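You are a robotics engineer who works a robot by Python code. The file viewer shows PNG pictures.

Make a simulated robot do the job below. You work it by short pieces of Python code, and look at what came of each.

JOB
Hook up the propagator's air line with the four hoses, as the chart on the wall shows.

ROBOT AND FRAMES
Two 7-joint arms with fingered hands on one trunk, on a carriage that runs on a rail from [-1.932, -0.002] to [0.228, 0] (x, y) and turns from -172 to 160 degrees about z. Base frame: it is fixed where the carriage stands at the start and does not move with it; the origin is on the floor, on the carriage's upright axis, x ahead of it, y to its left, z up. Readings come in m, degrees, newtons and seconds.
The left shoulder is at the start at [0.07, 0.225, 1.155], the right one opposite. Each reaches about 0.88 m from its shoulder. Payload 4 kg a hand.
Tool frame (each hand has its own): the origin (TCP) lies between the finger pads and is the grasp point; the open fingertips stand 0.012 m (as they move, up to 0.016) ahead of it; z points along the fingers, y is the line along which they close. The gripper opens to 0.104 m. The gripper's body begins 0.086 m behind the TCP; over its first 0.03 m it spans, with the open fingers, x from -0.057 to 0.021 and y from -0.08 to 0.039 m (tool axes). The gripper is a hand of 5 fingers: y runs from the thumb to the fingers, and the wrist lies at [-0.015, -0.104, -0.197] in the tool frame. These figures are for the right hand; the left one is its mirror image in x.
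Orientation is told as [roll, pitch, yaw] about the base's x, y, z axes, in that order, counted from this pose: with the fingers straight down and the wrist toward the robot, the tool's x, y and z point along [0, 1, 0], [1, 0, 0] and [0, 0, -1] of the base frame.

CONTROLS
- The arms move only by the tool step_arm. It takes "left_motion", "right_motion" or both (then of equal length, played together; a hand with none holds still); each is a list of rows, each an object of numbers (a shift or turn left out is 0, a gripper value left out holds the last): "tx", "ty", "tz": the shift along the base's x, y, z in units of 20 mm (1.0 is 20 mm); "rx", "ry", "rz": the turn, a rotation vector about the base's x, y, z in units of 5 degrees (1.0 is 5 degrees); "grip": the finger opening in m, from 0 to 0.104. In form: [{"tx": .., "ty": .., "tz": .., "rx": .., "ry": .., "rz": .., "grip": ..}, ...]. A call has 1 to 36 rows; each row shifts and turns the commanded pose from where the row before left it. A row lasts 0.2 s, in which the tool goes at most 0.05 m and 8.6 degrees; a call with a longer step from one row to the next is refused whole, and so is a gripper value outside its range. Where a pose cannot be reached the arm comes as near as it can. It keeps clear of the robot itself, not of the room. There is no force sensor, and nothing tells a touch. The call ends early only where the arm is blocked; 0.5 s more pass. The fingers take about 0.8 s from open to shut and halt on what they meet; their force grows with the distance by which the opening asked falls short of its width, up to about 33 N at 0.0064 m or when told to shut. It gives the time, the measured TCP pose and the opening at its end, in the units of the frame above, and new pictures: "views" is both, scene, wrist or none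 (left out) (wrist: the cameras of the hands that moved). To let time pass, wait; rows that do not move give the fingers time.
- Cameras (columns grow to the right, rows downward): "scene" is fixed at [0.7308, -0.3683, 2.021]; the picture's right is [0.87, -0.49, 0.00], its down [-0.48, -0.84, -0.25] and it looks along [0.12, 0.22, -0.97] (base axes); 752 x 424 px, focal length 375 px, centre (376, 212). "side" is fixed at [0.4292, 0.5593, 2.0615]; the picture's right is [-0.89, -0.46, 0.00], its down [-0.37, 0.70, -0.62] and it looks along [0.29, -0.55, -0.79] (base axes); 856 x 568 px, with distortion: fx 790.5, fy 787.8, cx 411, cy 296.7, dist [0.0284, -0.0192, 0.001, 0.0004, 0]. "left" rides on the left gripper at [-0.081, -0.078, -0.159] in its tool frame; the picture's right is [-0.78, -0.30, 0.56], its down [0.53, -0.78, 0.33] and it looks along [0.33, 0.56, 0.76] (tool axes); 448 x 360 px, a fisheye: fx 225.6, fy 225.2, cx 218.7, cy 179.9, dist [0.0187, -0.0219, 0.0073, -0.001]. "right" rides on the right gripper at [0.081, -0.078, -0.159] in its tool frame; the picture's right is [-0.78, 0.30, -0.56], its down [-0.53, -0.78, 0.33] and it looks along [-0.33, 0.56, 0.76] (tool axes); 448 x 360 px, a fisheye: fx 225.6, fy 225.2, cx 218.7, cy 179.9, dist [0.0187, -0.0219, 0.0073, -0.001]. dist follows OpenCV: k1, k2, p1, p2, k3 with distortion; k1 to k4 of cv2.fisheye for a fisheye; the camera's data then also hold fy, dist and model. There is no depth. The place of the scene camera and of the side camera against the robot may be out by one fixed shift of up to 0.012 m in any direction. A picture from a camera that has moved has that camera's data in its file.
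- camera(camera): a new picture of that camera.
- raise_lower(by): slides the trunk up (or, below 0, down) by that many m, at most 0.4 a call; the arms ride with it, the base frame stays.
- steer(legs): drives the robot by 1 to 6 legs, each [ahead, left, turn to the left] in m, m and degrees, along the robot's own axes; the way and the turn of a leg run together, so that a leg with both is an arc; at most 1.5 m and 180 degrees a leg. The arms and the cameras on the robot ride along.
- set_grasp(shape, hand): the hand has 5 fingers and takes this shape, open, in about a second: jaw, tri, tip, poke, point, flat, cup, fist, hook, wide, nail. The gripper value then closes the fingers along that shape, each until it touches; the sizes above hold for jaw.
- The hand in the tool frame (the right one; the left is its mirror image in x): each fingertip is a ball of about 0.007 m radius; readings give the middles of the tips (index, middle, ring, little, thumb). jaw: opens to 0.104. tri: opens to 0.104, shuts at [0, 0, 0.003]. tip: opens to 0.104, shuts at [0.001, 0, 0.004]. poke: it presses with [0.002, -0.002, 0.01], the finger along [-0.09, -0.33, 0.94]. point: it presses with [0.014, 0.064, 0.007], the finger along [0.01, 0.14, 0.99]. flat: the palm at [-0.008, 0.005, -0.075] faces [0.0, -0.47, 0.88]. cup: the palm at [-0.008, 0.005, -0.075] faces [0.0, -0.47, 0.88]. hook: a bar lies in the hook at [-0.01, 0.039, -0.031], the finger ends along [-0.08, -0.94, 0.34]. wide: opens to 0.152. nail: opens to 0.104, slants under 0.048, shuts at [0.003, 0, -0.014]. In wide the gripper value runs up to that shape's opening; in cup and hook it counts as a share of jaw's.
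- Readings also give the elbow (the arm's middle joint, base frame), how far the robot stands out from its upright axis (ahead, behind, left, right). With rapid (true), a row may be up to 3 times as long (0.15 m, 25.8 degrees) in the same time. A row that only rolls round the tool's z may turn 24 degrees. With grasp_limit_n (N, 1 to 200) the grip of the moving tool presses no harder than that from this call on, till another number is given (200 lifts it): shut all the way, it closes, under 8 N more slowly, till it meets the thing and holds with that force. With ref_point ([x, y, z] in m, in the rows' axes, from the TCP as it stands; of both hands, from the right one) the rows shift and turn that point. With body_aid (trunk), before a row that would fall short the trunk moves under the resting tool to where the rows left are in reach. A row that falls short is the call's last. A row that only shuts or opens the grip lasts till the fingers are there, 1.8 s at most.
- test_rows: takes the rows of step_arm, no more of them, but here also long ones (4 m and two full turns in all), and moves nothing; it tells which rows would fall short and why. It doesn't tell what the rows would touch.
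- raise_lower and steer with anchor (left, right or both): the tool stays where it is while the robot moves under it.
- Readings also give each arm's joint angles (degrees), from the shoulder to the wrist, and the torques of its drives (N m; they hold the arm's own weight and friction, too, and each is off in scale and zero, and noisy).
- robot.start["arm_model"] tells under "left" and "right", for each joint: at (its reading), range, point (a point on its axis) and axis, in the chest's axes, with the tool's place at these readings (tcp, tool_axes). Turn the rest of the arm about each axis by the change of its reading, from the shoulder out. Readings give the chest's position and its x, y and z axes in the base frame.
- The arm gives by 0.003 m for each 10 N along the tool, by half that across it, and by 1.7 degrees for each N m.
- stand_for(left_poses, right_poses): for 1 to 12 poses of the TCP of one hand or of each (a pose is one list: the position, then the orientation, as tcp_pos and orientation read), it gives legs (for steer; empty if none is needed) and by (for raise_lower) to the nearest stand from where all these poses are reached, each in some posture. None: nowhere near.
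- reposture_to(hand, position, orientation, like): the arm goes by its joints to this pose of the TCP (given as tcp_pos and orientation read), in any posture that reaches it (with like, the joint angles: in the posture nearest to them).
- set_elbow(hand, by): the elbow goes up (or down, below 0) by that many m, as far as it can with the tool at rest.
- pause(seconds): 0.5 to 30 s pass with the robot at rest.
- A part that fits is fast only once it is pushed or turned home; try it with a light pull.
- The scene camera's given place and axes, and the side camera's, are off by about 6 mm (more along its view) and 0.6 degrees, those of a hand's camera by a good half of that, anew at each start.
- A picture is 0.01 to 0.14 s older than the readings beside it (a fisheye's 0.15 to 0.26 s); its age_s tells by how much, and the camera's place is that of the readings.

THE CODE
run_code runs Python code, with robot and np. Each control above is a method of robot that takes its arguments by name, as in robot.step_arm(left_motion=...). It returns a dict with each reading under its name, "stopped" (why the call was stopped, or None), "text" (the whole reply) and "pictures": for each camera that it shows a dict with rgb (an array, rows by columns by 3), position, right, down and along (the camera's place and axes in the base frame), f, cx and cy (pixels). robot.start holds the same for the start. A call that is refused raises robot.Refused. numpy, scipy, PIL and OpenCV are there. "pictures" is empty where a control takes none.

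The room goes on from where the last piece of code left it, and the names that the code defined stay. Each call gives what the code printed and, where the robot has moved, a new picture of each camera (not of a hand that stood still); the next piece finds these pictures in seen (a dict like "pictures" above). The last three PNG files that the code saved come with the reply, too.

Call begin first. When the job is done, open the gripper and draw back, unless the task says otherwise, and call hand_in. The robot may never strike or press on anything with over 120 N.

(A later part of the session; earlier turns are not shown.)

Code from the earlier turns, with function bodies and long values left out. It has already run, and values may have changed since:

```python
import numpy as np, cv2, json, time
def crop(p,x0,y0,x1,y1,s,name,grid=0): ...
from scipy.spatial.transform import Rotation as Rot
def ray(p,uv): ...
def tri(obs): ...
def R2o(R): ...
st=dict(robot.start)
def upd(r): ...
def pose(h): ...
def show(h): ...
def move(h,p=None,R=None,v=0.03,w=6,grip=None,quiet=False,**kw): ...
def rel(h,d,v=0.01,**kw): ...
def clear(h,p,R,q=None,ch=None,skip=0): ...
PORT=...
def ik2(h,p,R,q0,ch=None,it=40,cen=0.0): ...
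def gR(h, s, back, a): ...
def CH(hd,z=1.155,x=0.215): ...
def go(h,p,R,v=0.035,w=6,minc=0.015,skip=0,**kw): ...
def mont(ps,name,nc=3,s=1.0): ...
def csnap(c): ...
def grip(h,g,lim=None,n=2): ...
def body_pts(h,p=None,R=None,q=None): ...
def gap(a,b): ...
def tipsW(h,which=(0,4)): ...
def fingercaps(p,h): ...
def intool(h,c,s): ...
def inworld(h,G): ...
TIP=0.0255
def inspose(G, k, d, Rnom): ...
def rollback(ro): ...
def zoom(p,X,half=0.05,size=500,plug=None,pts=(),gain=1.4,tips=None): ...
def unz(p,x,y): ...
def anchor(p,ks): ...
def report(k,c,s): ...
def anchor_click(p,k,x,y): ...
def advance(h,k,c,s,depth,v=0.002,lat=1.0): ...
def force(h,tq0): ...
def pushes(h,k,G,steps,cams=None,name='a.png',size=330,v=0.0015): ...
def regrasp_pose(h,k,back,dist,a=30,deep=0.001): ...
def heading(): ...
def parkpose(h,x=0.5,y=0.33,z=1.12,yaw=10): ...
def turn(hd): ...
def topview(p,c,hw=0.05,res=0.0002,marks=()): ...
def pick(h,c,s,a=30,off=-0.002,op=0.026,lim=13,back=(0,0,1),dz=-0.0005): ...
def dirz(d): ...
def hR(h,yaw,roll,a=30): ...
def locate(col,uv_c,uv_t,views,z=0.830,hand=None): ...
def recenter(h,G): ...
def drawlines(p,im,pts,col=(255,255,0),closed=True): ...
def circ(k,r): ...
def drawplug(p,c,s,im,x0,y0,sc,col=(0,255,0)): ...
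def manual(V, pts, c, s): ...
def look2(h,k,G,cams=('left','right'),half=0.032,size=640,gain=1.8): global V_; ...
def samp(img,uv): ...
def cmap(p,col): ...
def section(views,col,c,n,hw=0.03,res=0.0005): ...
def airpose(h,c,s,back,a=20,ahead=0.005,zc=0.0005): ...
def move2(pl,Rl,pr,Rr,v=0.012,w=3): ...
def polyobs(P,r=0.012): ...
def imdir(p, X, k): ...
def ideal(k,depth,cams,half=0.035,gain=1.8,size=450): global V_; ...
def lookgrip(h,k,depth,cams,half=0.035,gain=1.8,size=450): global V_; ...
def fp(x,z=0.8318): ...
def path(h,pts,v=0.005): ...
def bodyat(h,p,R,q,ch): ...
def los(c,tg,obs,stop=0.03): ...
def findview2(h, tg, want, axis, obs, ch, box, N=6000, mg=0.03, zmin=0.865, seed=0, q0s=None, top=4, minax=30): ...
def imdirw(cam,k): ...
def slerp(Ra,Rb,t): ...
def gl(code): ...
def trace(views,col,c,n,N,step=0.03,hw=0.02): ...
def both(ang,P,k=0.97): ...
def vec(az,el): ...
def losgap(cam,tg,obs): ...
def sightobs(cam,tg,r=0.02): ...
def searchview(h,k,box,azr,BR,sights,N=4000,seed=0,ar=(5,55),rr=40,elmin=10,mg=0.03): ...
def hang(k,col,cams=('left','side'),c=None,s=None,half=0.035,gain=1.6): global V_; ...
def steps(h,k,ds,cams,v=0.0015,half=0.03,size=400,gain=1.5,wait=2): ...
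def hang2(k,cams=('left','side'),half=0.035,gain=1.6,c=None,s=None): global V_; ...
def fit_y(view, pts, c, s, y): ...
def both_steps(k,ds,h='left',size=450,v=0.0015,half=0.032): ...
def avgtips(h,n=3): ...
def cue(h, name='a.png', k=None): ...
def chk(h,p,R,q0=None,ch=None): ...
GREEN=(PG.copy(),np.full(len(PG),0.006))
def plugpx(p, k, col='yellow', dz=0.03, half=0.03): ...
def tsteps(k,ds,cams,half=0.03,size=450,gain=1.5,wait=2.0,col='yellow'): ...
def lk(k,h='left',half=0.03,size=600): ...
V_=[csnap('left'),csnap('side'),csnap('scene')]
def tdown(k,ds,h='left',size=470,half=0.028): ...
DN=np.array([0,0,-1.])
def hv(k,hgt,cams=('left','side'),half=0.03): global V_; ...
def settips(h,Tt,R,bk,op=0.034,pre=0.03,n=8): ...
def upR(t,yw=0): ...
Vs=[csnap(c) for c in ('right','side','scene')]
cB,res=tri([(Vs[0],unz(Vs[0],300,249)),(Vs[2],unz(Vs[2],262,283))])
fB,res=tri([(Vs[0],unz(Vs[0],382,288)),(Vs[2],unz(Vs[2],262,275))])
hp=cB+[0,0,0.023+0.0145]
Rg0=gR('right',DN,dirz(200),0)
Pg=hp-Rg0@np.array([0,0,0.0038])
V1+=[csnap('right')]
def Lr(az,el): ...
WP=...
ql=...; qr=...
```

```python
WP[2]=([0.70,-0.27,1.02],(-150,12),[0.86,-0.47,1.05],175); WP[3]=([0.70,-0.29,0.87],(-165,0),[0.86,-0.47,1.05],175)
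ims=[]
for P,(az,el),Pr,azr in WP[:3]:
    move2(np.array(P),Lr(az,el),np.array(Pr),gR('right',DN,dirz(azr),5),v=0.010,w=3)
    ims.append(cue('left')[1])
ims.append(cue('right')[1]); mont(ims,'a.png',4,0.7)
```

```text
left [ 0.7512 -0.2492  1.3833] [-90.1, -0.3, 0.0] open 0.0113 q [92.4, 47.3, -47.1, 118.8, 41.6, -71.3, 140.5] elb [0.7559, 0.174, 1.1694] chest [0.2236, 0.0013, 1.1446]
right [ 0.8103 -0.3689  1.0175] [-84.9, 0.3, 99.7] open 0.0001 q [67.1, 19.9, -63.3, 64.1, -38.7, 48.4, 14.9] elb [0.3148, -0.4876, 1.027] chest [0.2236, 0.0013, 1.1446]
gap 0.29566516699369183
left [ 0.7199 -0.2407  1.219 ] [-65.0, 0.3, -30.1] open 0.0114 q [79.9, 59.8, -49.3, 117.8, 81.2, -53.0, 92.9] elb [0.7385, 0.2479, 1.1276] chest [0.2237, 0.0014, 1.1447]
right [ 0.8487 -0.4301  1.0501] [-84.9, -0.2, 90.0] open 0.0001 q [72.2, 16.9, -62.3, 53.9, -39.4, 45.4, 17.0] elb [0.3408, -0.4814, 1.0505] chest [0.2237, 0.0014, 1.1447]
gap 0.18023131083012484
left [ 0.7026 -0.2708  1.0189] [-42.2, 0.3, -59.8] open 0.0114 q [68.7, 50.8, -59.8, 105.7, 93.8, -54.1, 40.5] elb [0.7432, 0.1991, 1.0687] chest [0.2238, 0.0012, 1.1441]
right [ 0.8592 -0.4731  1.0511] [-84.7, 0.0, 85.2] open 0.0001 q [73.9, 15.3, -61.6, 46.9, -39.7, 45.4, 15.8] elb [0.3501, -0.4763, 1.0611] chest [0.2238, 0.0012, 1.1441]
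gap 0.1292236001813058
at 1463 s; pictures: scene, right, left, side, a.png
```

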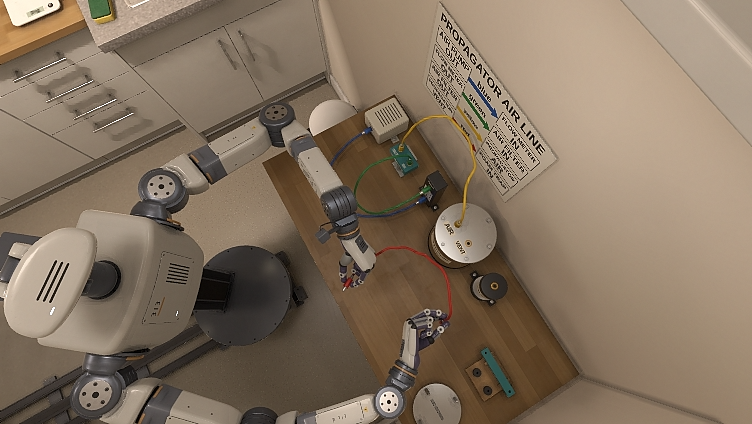

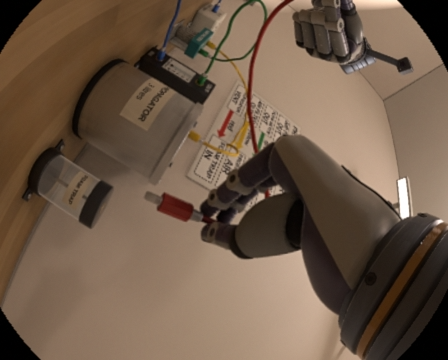

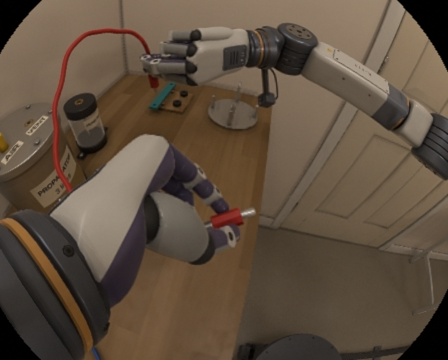

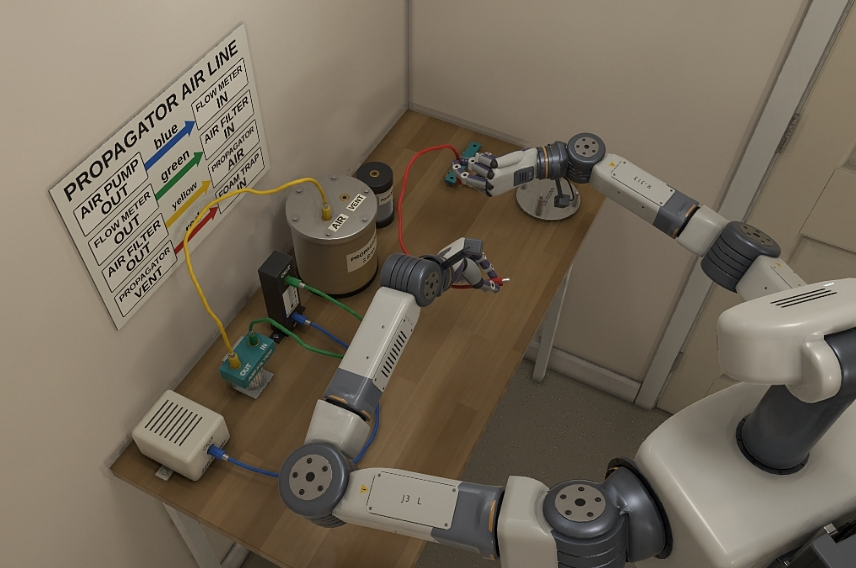

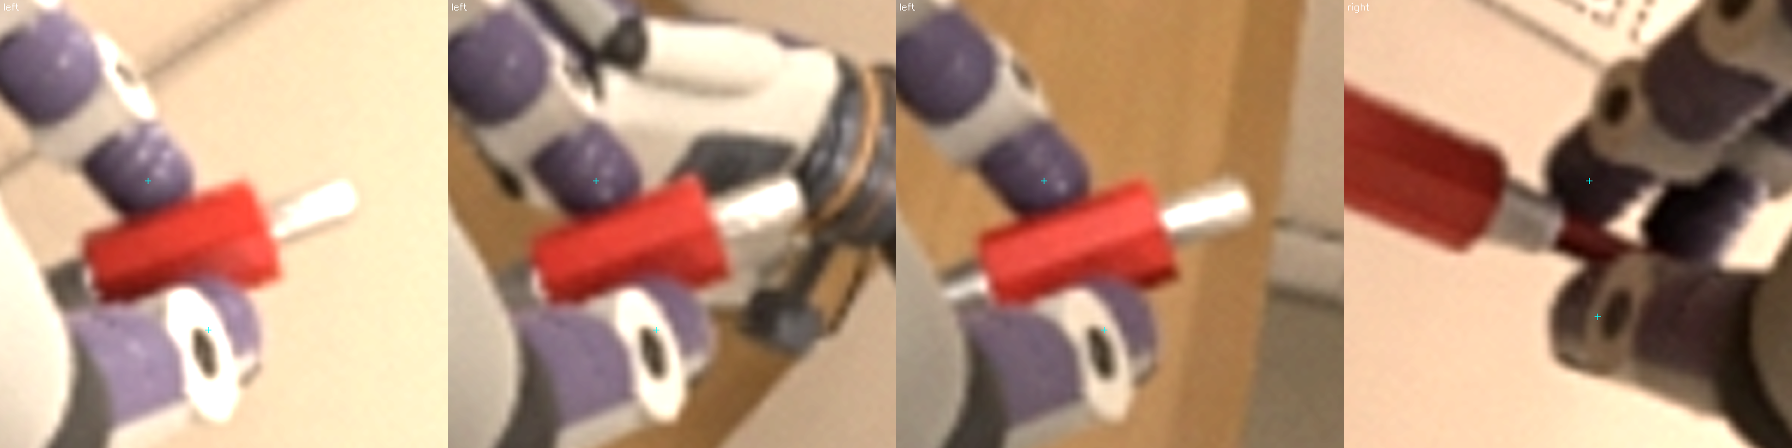

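```python
Rl_=Lr(-165,0); P=np.array([0.725,-0.30,0.87]); q=chk('left',P-[0,0,0.035],Rl_); print('green',gap(body_pts('left',P-[0,0,0.035],Rl_,q),GREEN))
go('left',P,Rl_,v=0.012,w=3,quiet=True)
move('left',[0.725,-0.30,0.8345],Rl_,v=0.004)
grip('left',0.035,lim=6,n=4)
rel('left',[0,0.0,0.05],v=0.008)
go('left',[0.70,-0.16,1.08],Rl_,v=0.025)
```

```text
left [ 0.725 -0.3    0.835] e 0.0 marg 59 q [ 56.  37. -62.  85.  90. -54.   5.] clear (0.021, 'table', 2) gap 0.165
green -0.0038408913023831263
left [ 0.7263 -0.2999  0.836 ] [-30.0, -0.2, -74.7] open 0.0114 q [59.0, 38.8, -67.1, 84.7, 93.3, -50.7, 4.9] elb [0.7311, 0.1423, 1.0057] chest [0.2234, 0.001, 1.1431]
   err mm [1.3 0.1 1.5] deg [-0.19 -0.05  0.3 ]
left opening 0.0355 tips [0.0003, 0.0244, 0.0041] [0.0094, -0.0043, -0.0479] [-0.0019, -0.0265, 0.0025]
left [ 0.6999 -0.1616  1.0805] [-29.5, 0.1, -75.0] open 0.0355 q [77.8, 61.9, -55.6, 109.9, 110.1, -71.5, 20.9] elb [0.7327, 0.2575, 1.1123] chest [0.2248, 0.0013, 1.1392]
   err mm [-0.1 -1.6  0.5] deg [ 0.23 -0.46 -0.  ]
at 1476 s; pictures: scene, left, side
```

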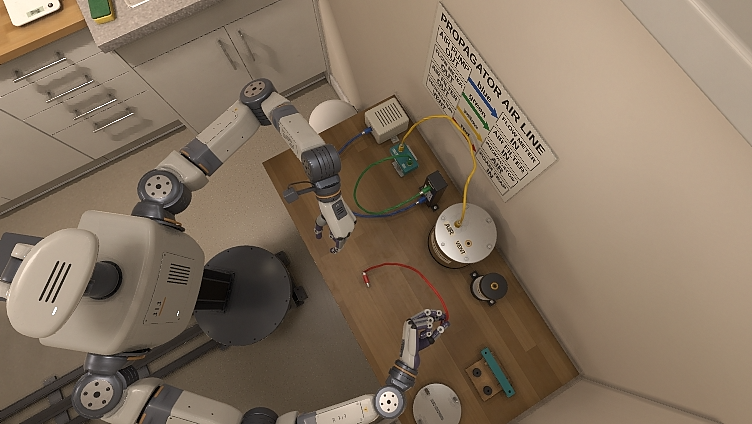

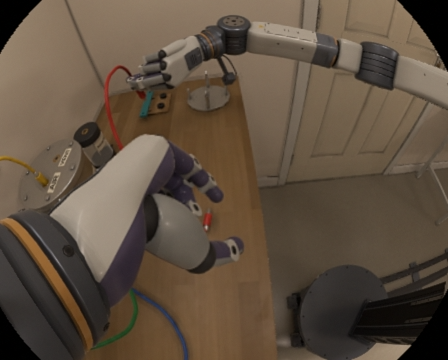

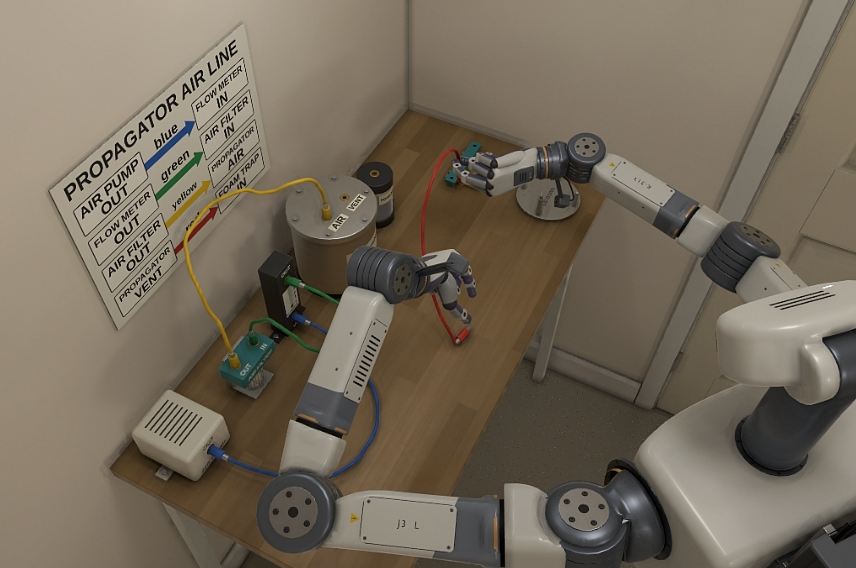

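```python
pr,Rr=pose('right'); ims=[]
def plugview(h,dz=0.04,half=0.045,size=450):
    p=csnap(h); tp,R=pose(h); b=tp+R@np.array([0.015,-0.002,0.004])
    im=zoom(p,b+DN*0.023,half,size,None,[],gain=1.6); drawlines(p,im,[b,b+DN*0.05],(0,255,0),False); drawlines(p,im,[b,b+R[:,0]*0.05],(0,255,255),False); return im
def sideview(h,half=0.045,size=450,cam='side'):
    p=csnap(cam); tp,R=pose(h); b=tp+R@np.array([0.015,-0.002,0.004])
    im=zoom(p,b+DN*0.023,half,size,None,[],gain=1.6); drawlines(p,im,[b,b+DN*0.05],(0,255,0),False); drawlines(p,im,[b,b+R[:,0]*0.05],(0,255,255),False); return im
ims=[plugview('right'),sideview('right',cam='left')]
R2=Rot.from_rotvec(Rr[:,2]*np.radians(20)).as_matrix()@Rr
move('right',pr,R2,w=3); upd(robot.pause(seconds=1.5))
ims+=[plugview('right'),sideview('right',cam='left')]
p=csnap('scene'); ims.append(crop(p,345,250,405,310,7.5,None))
mont(ims,'a.png',3)
```

```text
right [ 0.8588 -0.4713  1.0507] [-84.3, -19.9, 83.0] open 0.0001 q [68.4, 14.0, -54.3, 47.3, -31.1, 43.0, 19.9] elb [0.3431, -0.4658, 1.0291] chest [0.2247, 0.0014, 1.1392]
   err mm [-0.3  1.7 -0.7] deg [-0.01 -0.04 -0.25]
at 1481 s; pictures: scene, right, side, a.png
```

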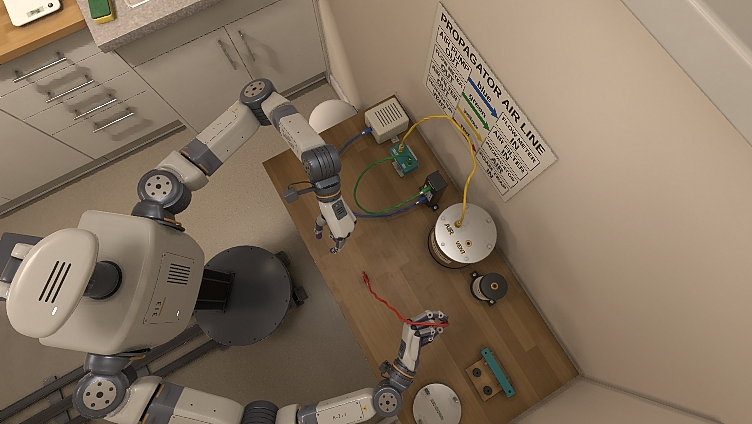

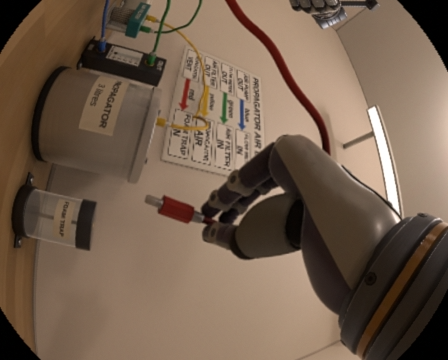

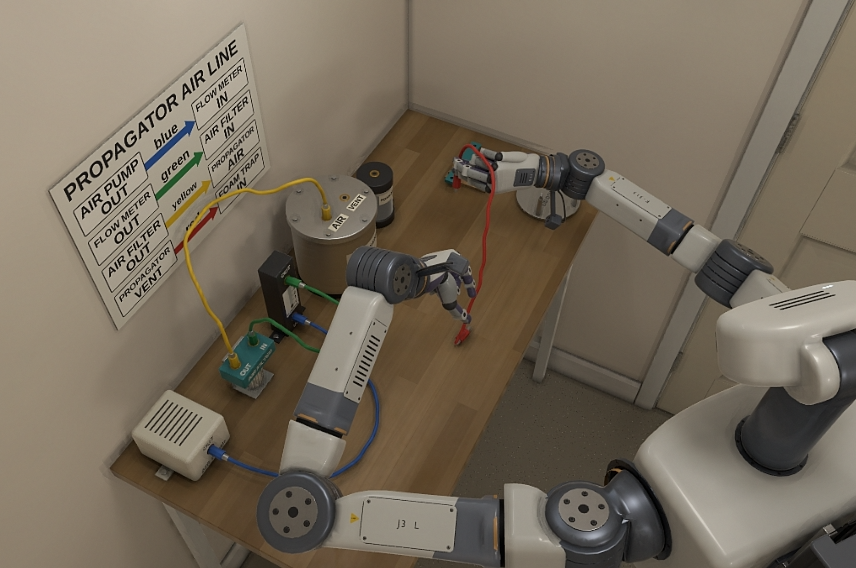

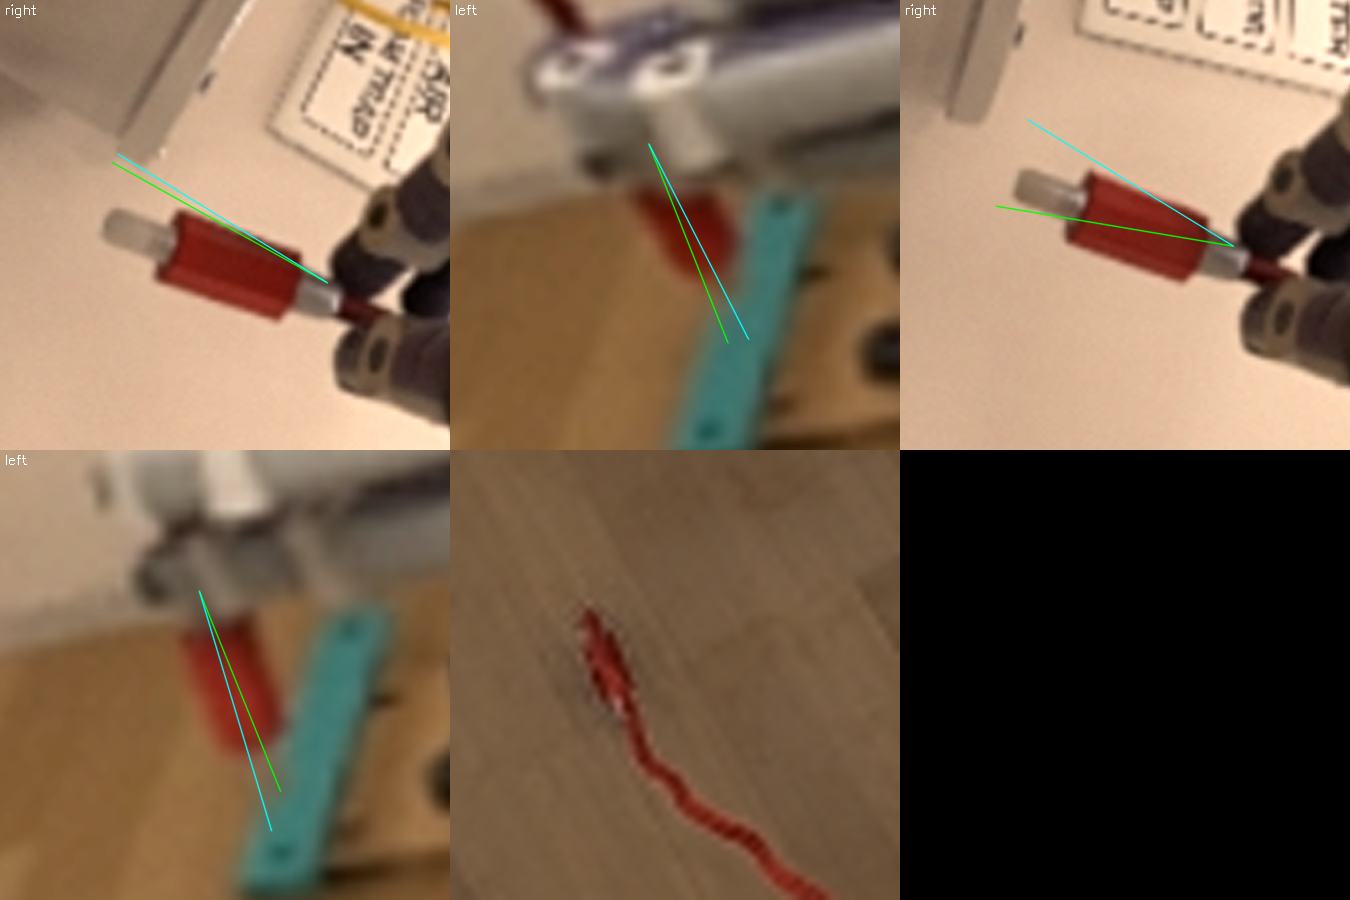

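```python
def Rtrap(az,roll=12,a=0):
    R=gR('right',DN,dirz(az),a); return Rot.from_rotvec(R[:,2]*np.radians(roll)).as_matrix()@R
for hd in (0,10,20):
  for z in (1.14,1.06):
    ch=CH(hd,z,0.226); out=[]
    for az in (168,175,182):
        R=Rtrap(az); P=PORT['trap']+[0,0,0.05]
        q2,e=ik2('right',P,R,[65,45,-50,40,-35,50,15],ch,cen=0.3); out.append((az,round(e,3),[int(x) for x in q2],clear('right',P,R,q2,ch,skip=2)[:2]))
    print(hd,z,*out,sep='\n    ')
```

```text
0
    1.14
    (168, np.float64(0.0), [59, 39, -35, 31, -25, 43, -3], (0.024, 'prop'))
    (175, np.float64(0.005), [68, 34, -37, 12, -28, 60, -5], (0.029, 'prop'))
    (182, np.float64(0.033), [73, 31, -35, 2, -34, 73, -5], (0.027, 'capper'))
0
    1.06
    (168, np.float64(0.0), [64, 44, -40, 41, -29, 36, 8], (0.024, 'prop'))
    (175, np.float64(0.0), [71, 40, -41, 26, -29, 52, 5], (0.029, 'prop'))
    (182, np.float64(0.017), [80, 33, -39, 5, -36, 70, 2], (0.027, 'capper'))
10
    1.14
    (168, np.float64(0.0), [43, 55, -26, 46, -17, 38, -3], (0.024, 'prop'))
    (175, np.float64(0.0), [51, 53, -32, 33, -19, 52, -2], (0.029, 'prop'))
    (182, np.float64(0.009), [70, 44, -36, 2, -28, 75, -5], (0.027, 'capper'))
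10
    1.06
    (168, np.float64(0.0), [49, 61, -32, 53, -21, 32, 8], (0.024, 'prop'))
    (175, np.float64(0.0), [56, 59, -35, 42, -23, 46, 8], (0.029, 'prop'))
    (182, np.float64(0.0), [66, 54, -39, 25, -26, 63, 6], (0.027, 'capper'))
20
    1.14
    (168, np.float64(0.0), [17, 70, -13, 53, 4, 37, -12], (0.024, 'prop'))
    (175, np.float64(0.0), [28, 68, -21, 42, -3, 50, -6], (0.029, 'prop'))
    (182, np.float64(0.0), [45, 64, -30, 24, -11, 67, -3], (0.027, 'capper'))
20
    1.06
    (168, np.float64(0.0), [20, 79, -19, 60, 9, 32, -7], (0.024, 'prop'))
    (175, np.float64(0.0), [31, 76, -23, 50, -3, 45, 1], (0.029, 'prop'))
    (182, np.float64(0.0), [45, 71, -28, 36, -14, 60, 5], (0.027, 'capper'))
at 1481 s; pictures: none, as the robot has not moved
```

```python
go('right',[0.88,-0.47,1.06],Rtrap(172),v=0.01,w=3,quiet=True)
pl,Rl=pose('left'); go('left',[0.66,-0.14,1.14],Rl,v=0.02,quiet=True)
upd(robot.steer(legs=[[0,0,12-heading()]],anchor='right')); print(heading(),st['robot x, y, heading'])
upd(robot.raise_lower(by=-0.065,anchor='right')); show('right'); show('left')
```

```text
11.011039767622954 [0.2251, 0.002, 10.7]
right [ 0.872  -0.4805  1.0614] [-90.1, -11.8, 80.9] open 0.0001 q [-45.3, 72.2, 55.6, 94.9, -15.2, 26.1, 16.7] elb [0.344, -0.5414, 1.0036] chest [0.2234, 0.0006, 1.0742]
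left [0.6159 0.2371 1.0741] [-29.6, 0.1, -25.9] open 0.0355 q [84.7, 62.7, -52.1, 114.6, 114.2, -76.4, 29.7] elb [0.362, 0.5574, 1.0702] chest [0.2234, 0.0006, 1.0742]
at 1493 s; pictures: scene, right, left, side
```

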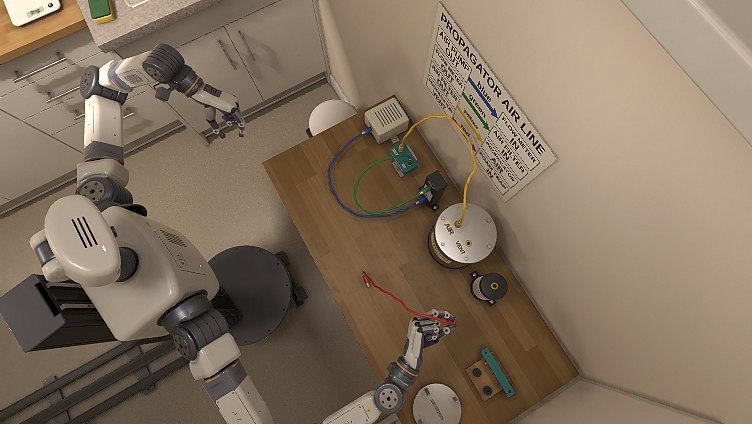

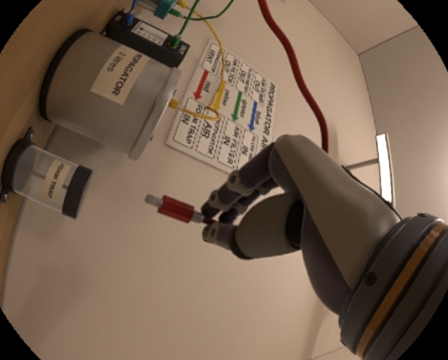

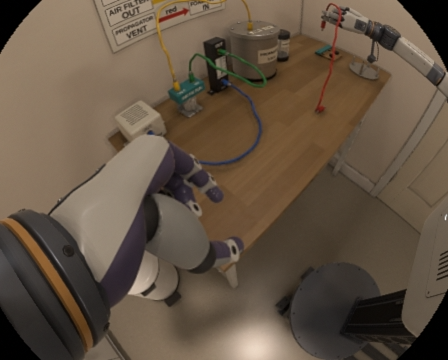

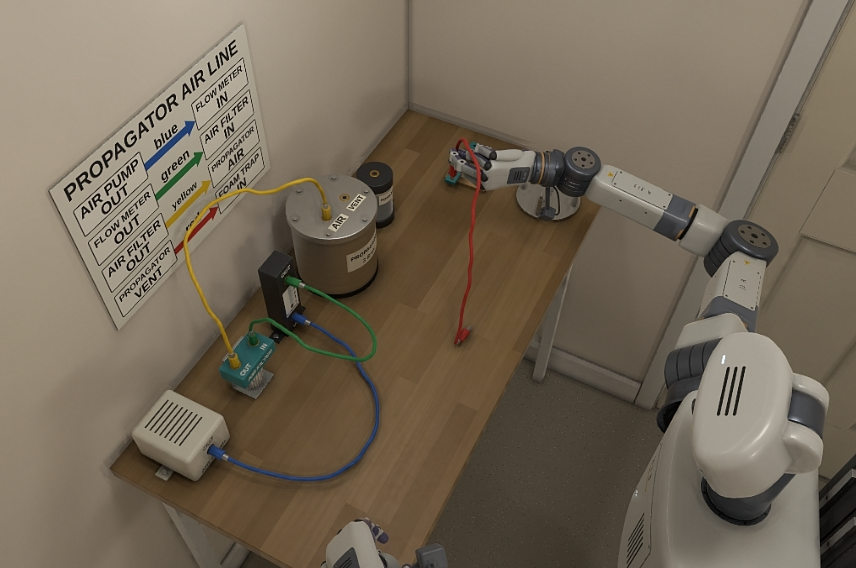

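```python
Rt=Rtrap(172); Gs=(np.array([0.036,-0.009,0.004]),np.array([np.cos(np.radians(12)),-np.sin(np.radians(12)),0.]))
def tpose(G,k,d,R): return PORT[k]+[0,0,d]-R@(G[0]+G[1]*TIP)
P=tpose(Gs,'trap',0.028,Rt); print(P)
go('right',[0.96,-0.485,1.05],Rt,v=0.010,w=3); 
go('right',P,Rt,v=0.007,w=3); upd(robot.pause(seconds=1))
Vs=[csnap(c) for c in ('right','side','scene')]; c,s=inworld('right',Gs)
mont([zoom(p,PORT['trap']+[0,0,0.03],0.06,620,(c,s),[PORT['trap']],gain=1.7) for p in Vs],'a.png',3)
```

```text
[ 1.0483 -0.4766  1.0309]
right [ 0.9595 -0.4865  1.0475] [-89.8, -11.9, 81.9] open 0.0001 q [-25.6, 97.4, 12.2, 74.9, 39.3, 35.9, -20.7] elb [0.4349, -0.527, 1.101] chest [0.2238, 0.0001, 1.0662]
   err mm [-0.5 -1.5 -2.5] deg [-0.07  0.21 -0.06]
right [ 1.0479 -0.4768  1.0308] [-90.3, -12.2, 82.0] open 0.0001 q [-64.5, 117.5, 28.2, 51.6, 66.0, 49.7, -26.5] elb [0.546, -0.4685, 1.1269] chest [0.2238, -0.0003, 1.0714]
   err mm [-0.4 -0.2 -0.1] deg [ 0.16 -0.32 -0.06]
at 1500 s; pictures: scene, right, side, a.png
```

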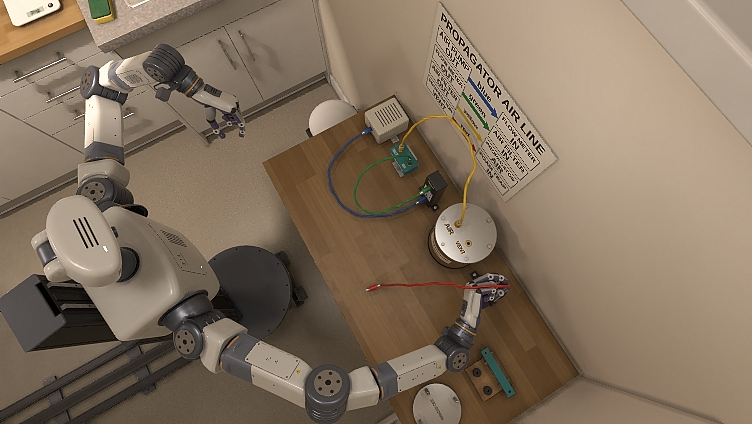

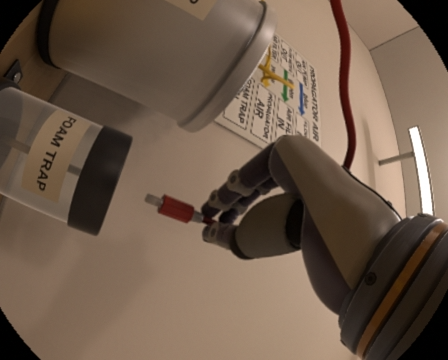

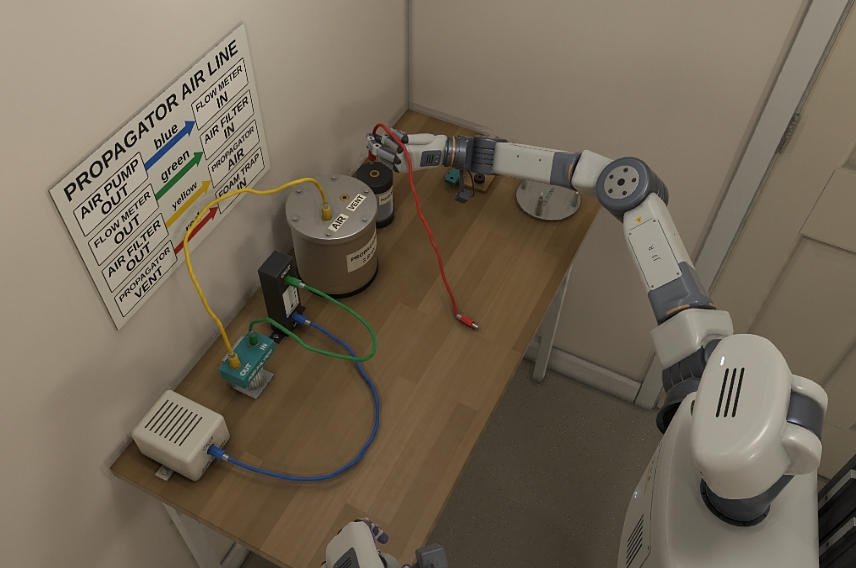

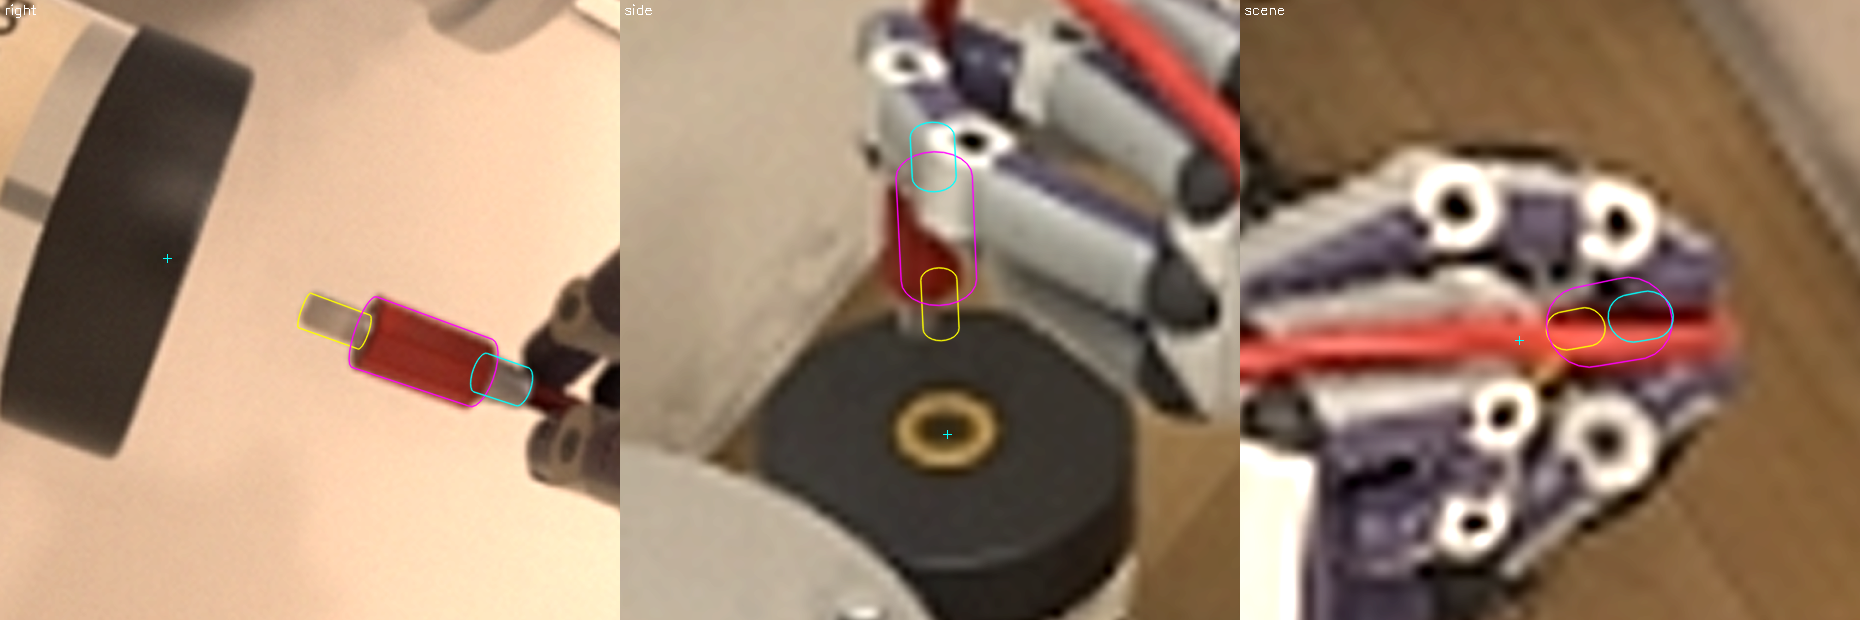

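```python
def asnap(c,n=4):
    ps=[csnap(c) for i in range(n)]; p=ps[0]; p['rgb']=np.mean([q['rgb'].astype(float) for q in ps],0).round().astype(np.uint8); return p
upd(robot.raise_lower(by=-0.014)); upd(robot.pause(seconds=1))
def tv(k,cs=None,cams=('right','side'),half=0.035,size=700,gain=1.9,dz=0.025):
    global V_
    V_=[asnap(x) for x in cams]; m=PORT[k]+[0,0,dz]
    mont([zoom(p,m,half,size,cs,[PORT[k]],gain=gain) for p in V_],'a.png',len(cams))
tv('trap',half=0.045,dz=0.02,size=810)
```

```text
at 1502 s; pictures: scene, right, left, side, a.png
```

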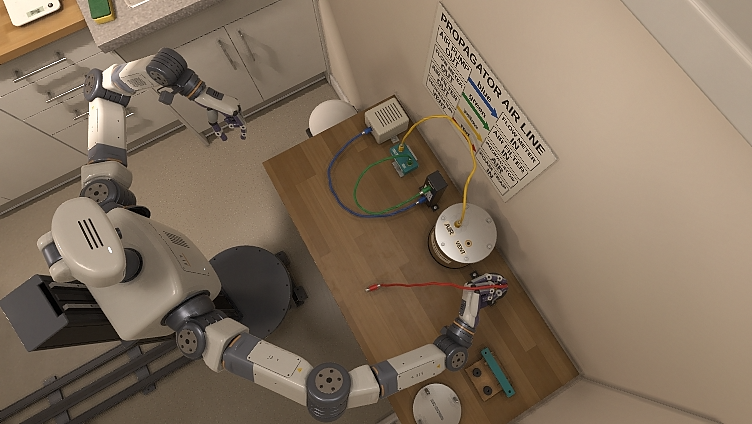

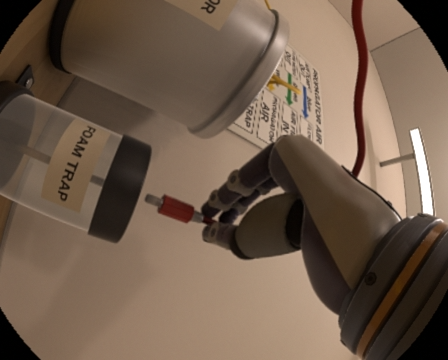

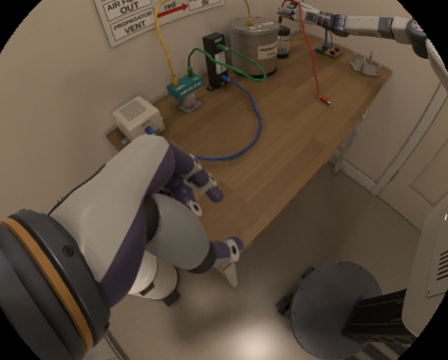

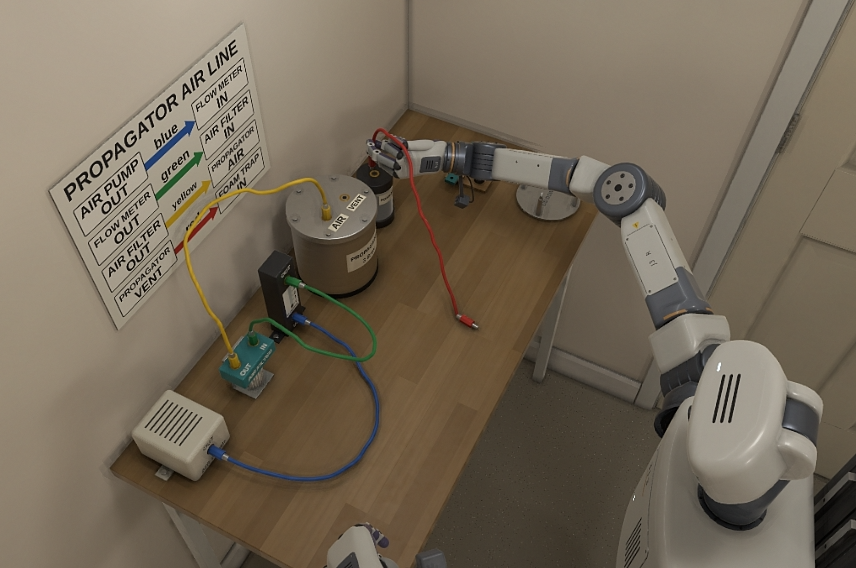

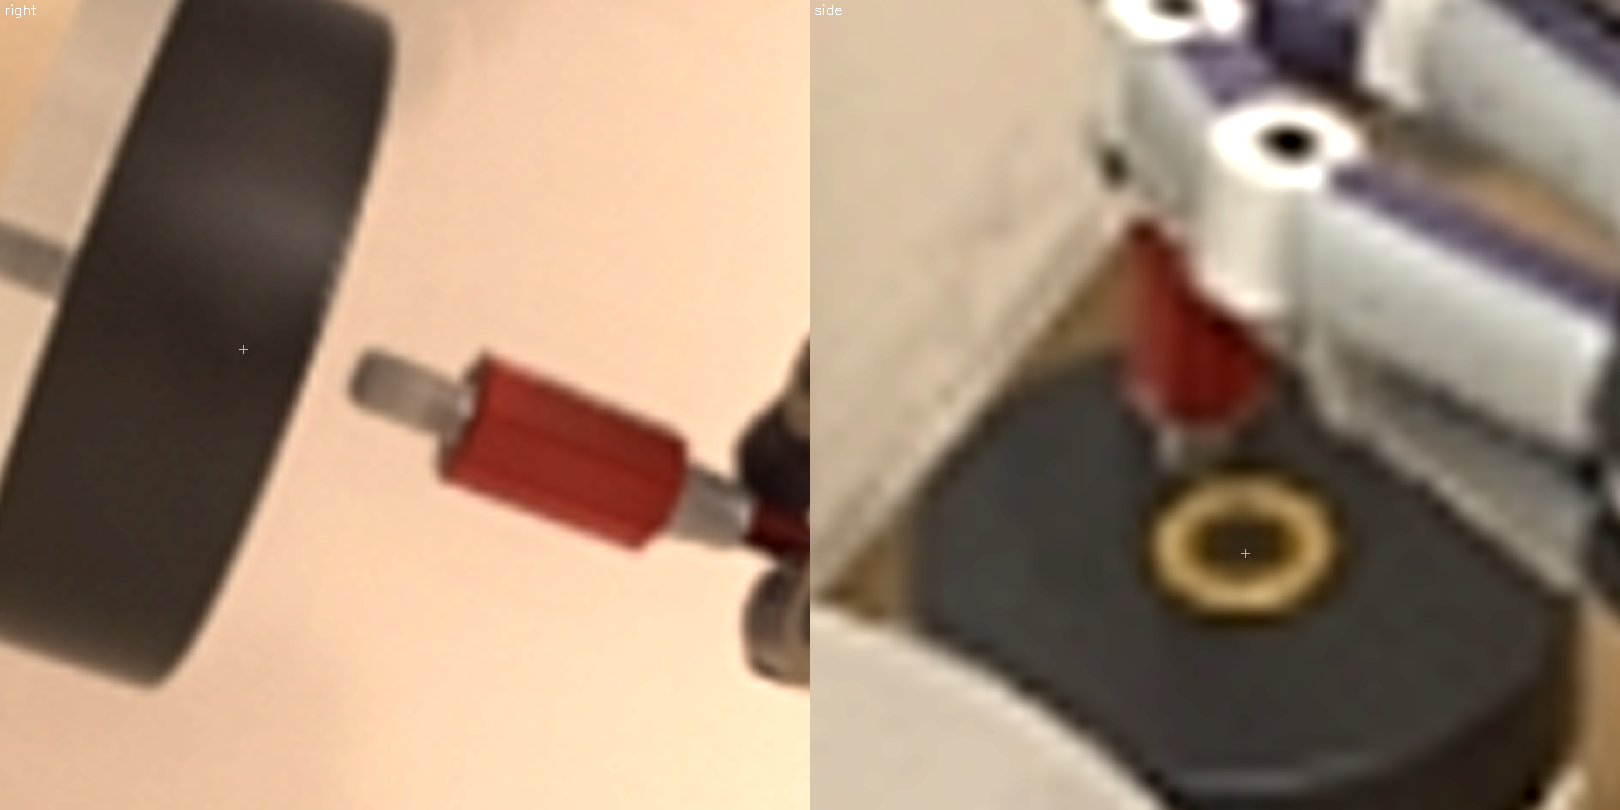

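```python
def anchor_cap(p,k,a,b):
    # a, b: top corners of the trap's cap in the zoomed picture
    da=ray(p,unz(p,*a))[1]; db=ray(p,unz(p,*b))[1]
    d=PORT[k]-p['position']; L=np.linalg.norm(d[:2]); 
    ha=da/np.linalg.norm(da[:2]); hb=db/np.linalg.norm(db[:2]); m=(ha+hb)[:2]; m/=np.linalg.norm(m)
    half=np.arccos(ha[:2]@m); Lt=L*np.cos(half); z=(ha[2]+hb[2])/2*Lt
    new=PORT[k]-np.r_[m*L,z]; print('cap radius',round(L*np.sin(half),4),'cam shift',np.round((new-p['position'])*1000,1)); p['position']=new
PORT['trap'][2]=0.9415
anchor_cap(V_[0],'trap',(399,28),(157,694)); anchor_click(V_[1],'trap',1243-810,545)
c0,s0=inworld('right',Gs)
c,s=manual(V_,[(0,362,373,0.0255),(0,462,416,0.013),(0,664,495,-0.013),(1,1195-810,385,0.013),(1,1197-810,460,None),(1,1129-810,235,('e',0.0075))],c0,s0)
report('trap',c,s); Gs2=intool('right',c,s); print(Gs2)
mont([zoom(p,PORT['trap']+[0,0,0.025],0.035,600,(c,s),[PORT['trap']],gain=1.9) for p in V_],'a.png',2)
```

```text
cap radius 0.0378 cam shift [ 0.  -0.2 -0.7]
manual [ 1.055  -0.477   0.9791] [ 0.0329  0.0524 -0.9981] tip [ 1.0559 -0.4757  0.9537] res 0.45
tip rel port mm [ 3.8  2.8 12.2] depth -12.2 angle 3.5 s [ 0.0329  0.0524 -0.9981]
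(array([ 0.0354, -0.008 ,  0.0075]), array([ 0.9876, -0.1557,  0.0201]))
at 1502 s; pictures: a.png
```

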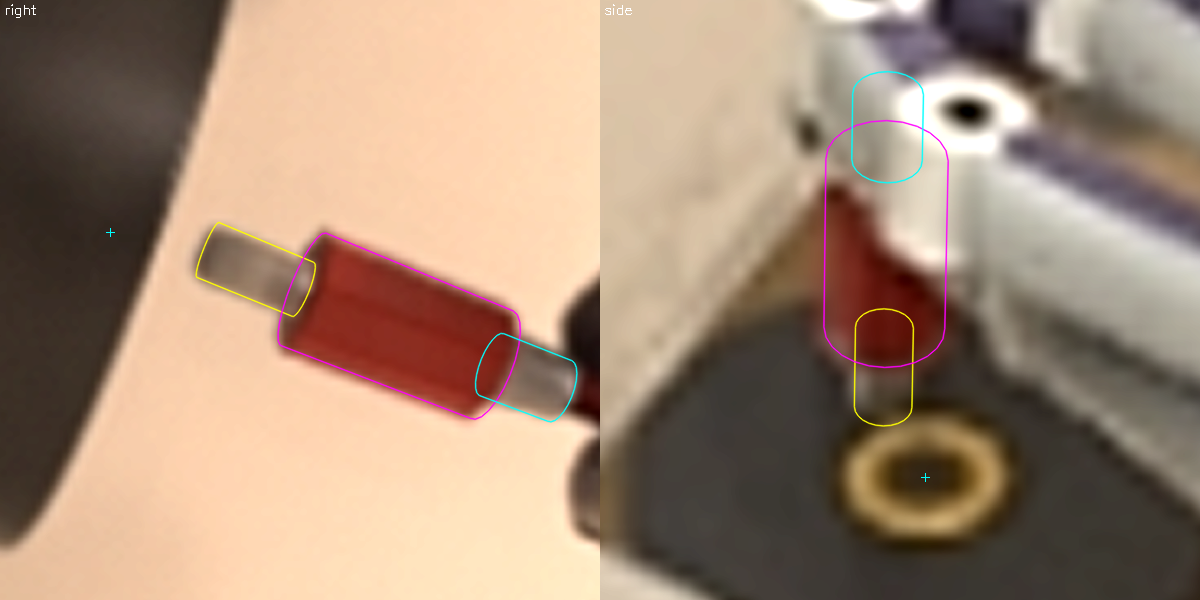

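```python
Gs=Gs2; P,R=inspose(Gs,'trap',0.009,pose('right')[1])
move('right',P,R,v=0.002,w=1); upd(robot.pause(seconds=1))
tv('trap',half=0.045,dz=0.02,size=810)
```

```text
right [ 1.0464 -0.4758  1.0126] [-89.0, -9.0, 81.7] open 0.0001 q [-62.3, 118.0, 25.0, 52.4, 64.2, 48.4, -26.2] elb [0.5451, -0.4686, 1.1182] chest [0.2232, 0.0013, 1.0584]
   err mm [ 0.7 -0.6  0.2] deg [ 0.02 -0.17 -0.06]
at 1505 s; pictures: scene, right, side, a.png
```

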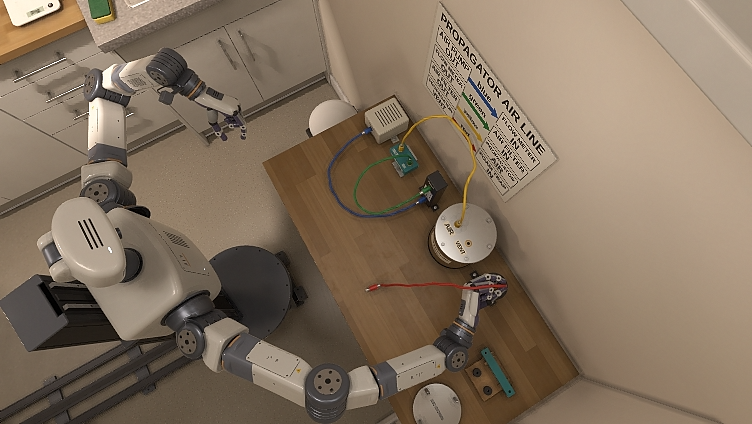

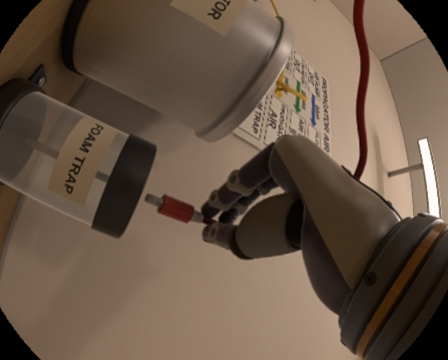

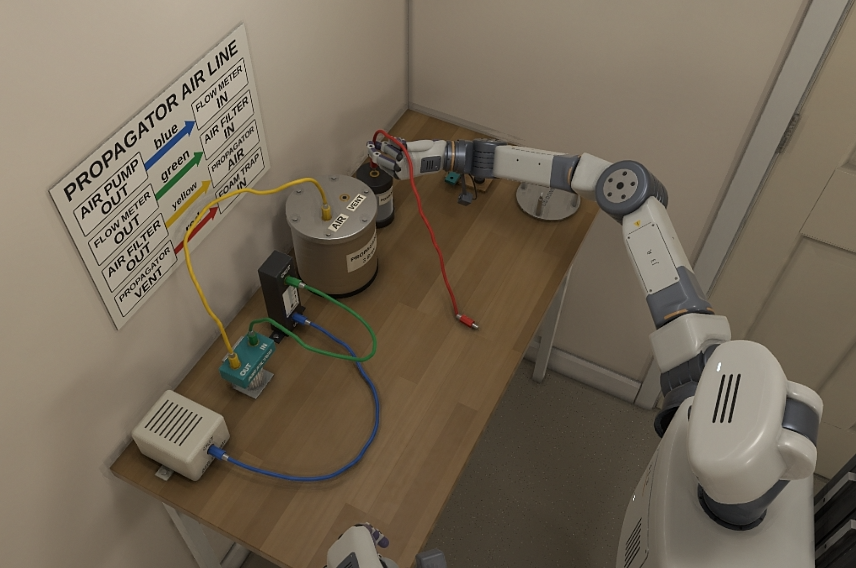

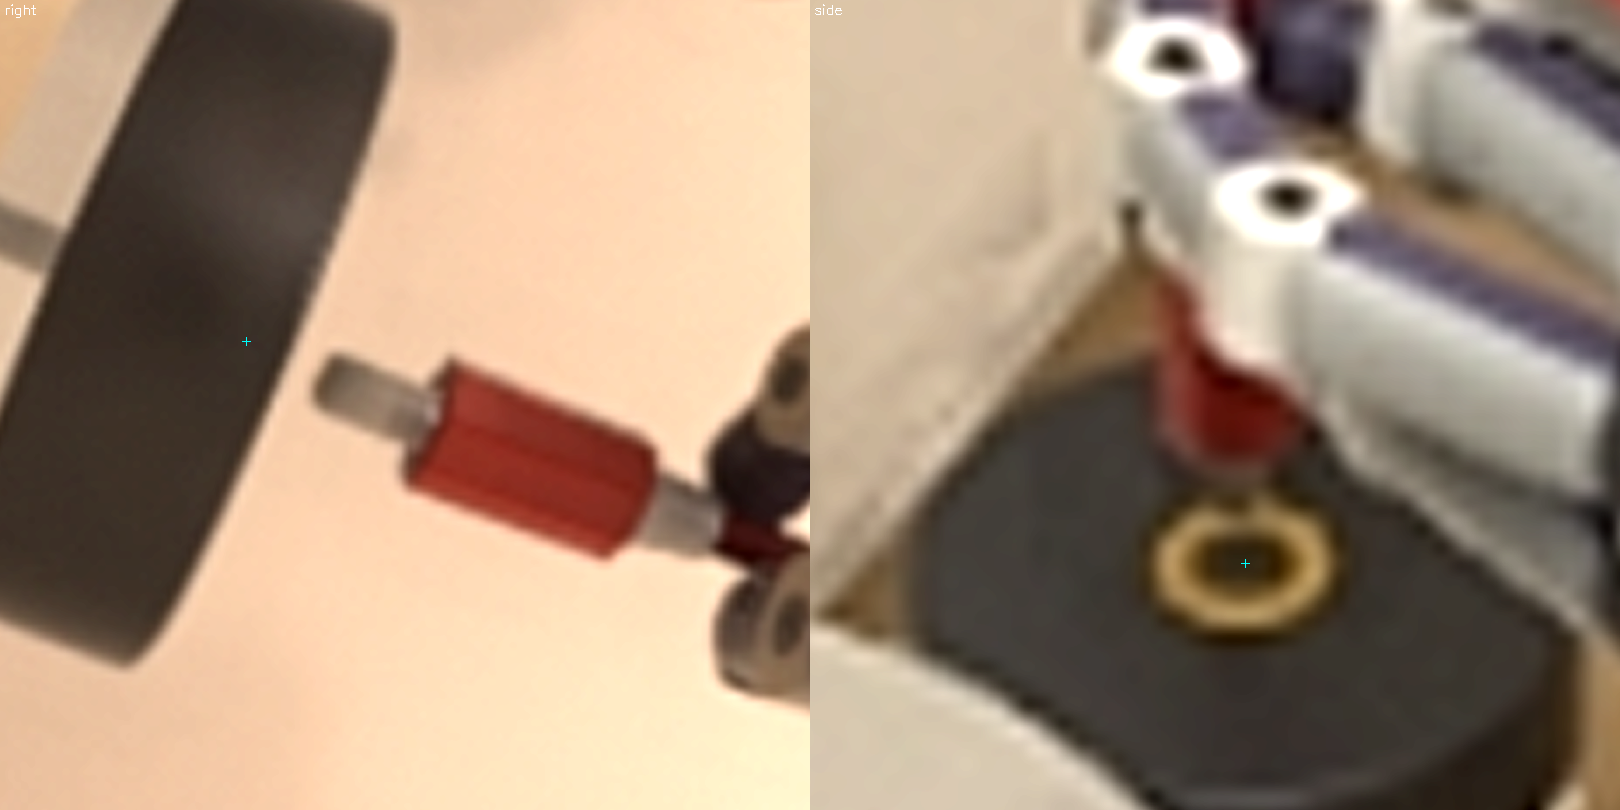

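```python
anchor_cap(V_[0],'trap',(400,22),(133,672)); anchor_click(V_[1],'trap',1244-810,565)
c0,s0=inworld('right',Gs)
c,s=manual(V_,[(0,325,378,0.0255),(0,427,422,0.013),(0,632,503,-0.013),(1,1230-810,427,0.013),(1,1160-810,285,('e',0.0075))],c0,s0)
report('trap',c,s)
cI=PORT['trap']+[0,0,c[2]-PORT['trap'][2]]
mont([zoom(p,PORT['trap']+[0,0,0.02],0.03,600,(cI,DN),[PORT['trap']],gain=2.2) for p in V_],'a.png',2)
```

```text
cap radius 0.0378 cam shift [ 0.1 -0.3 -0.6]
manual [ 1.0523 -0.4789  0.9759] [ 0.0259  0.0112 -0.9996] tip [ 1.053  -0.4787  0.9504] res 0.84
tip rel port mm [ 1.  -0.2  8.9] depth -8.9 angle 1.6 s [ 0.0259  0.0112 -0.9996]
at 1505 s; pictures: a.png
```

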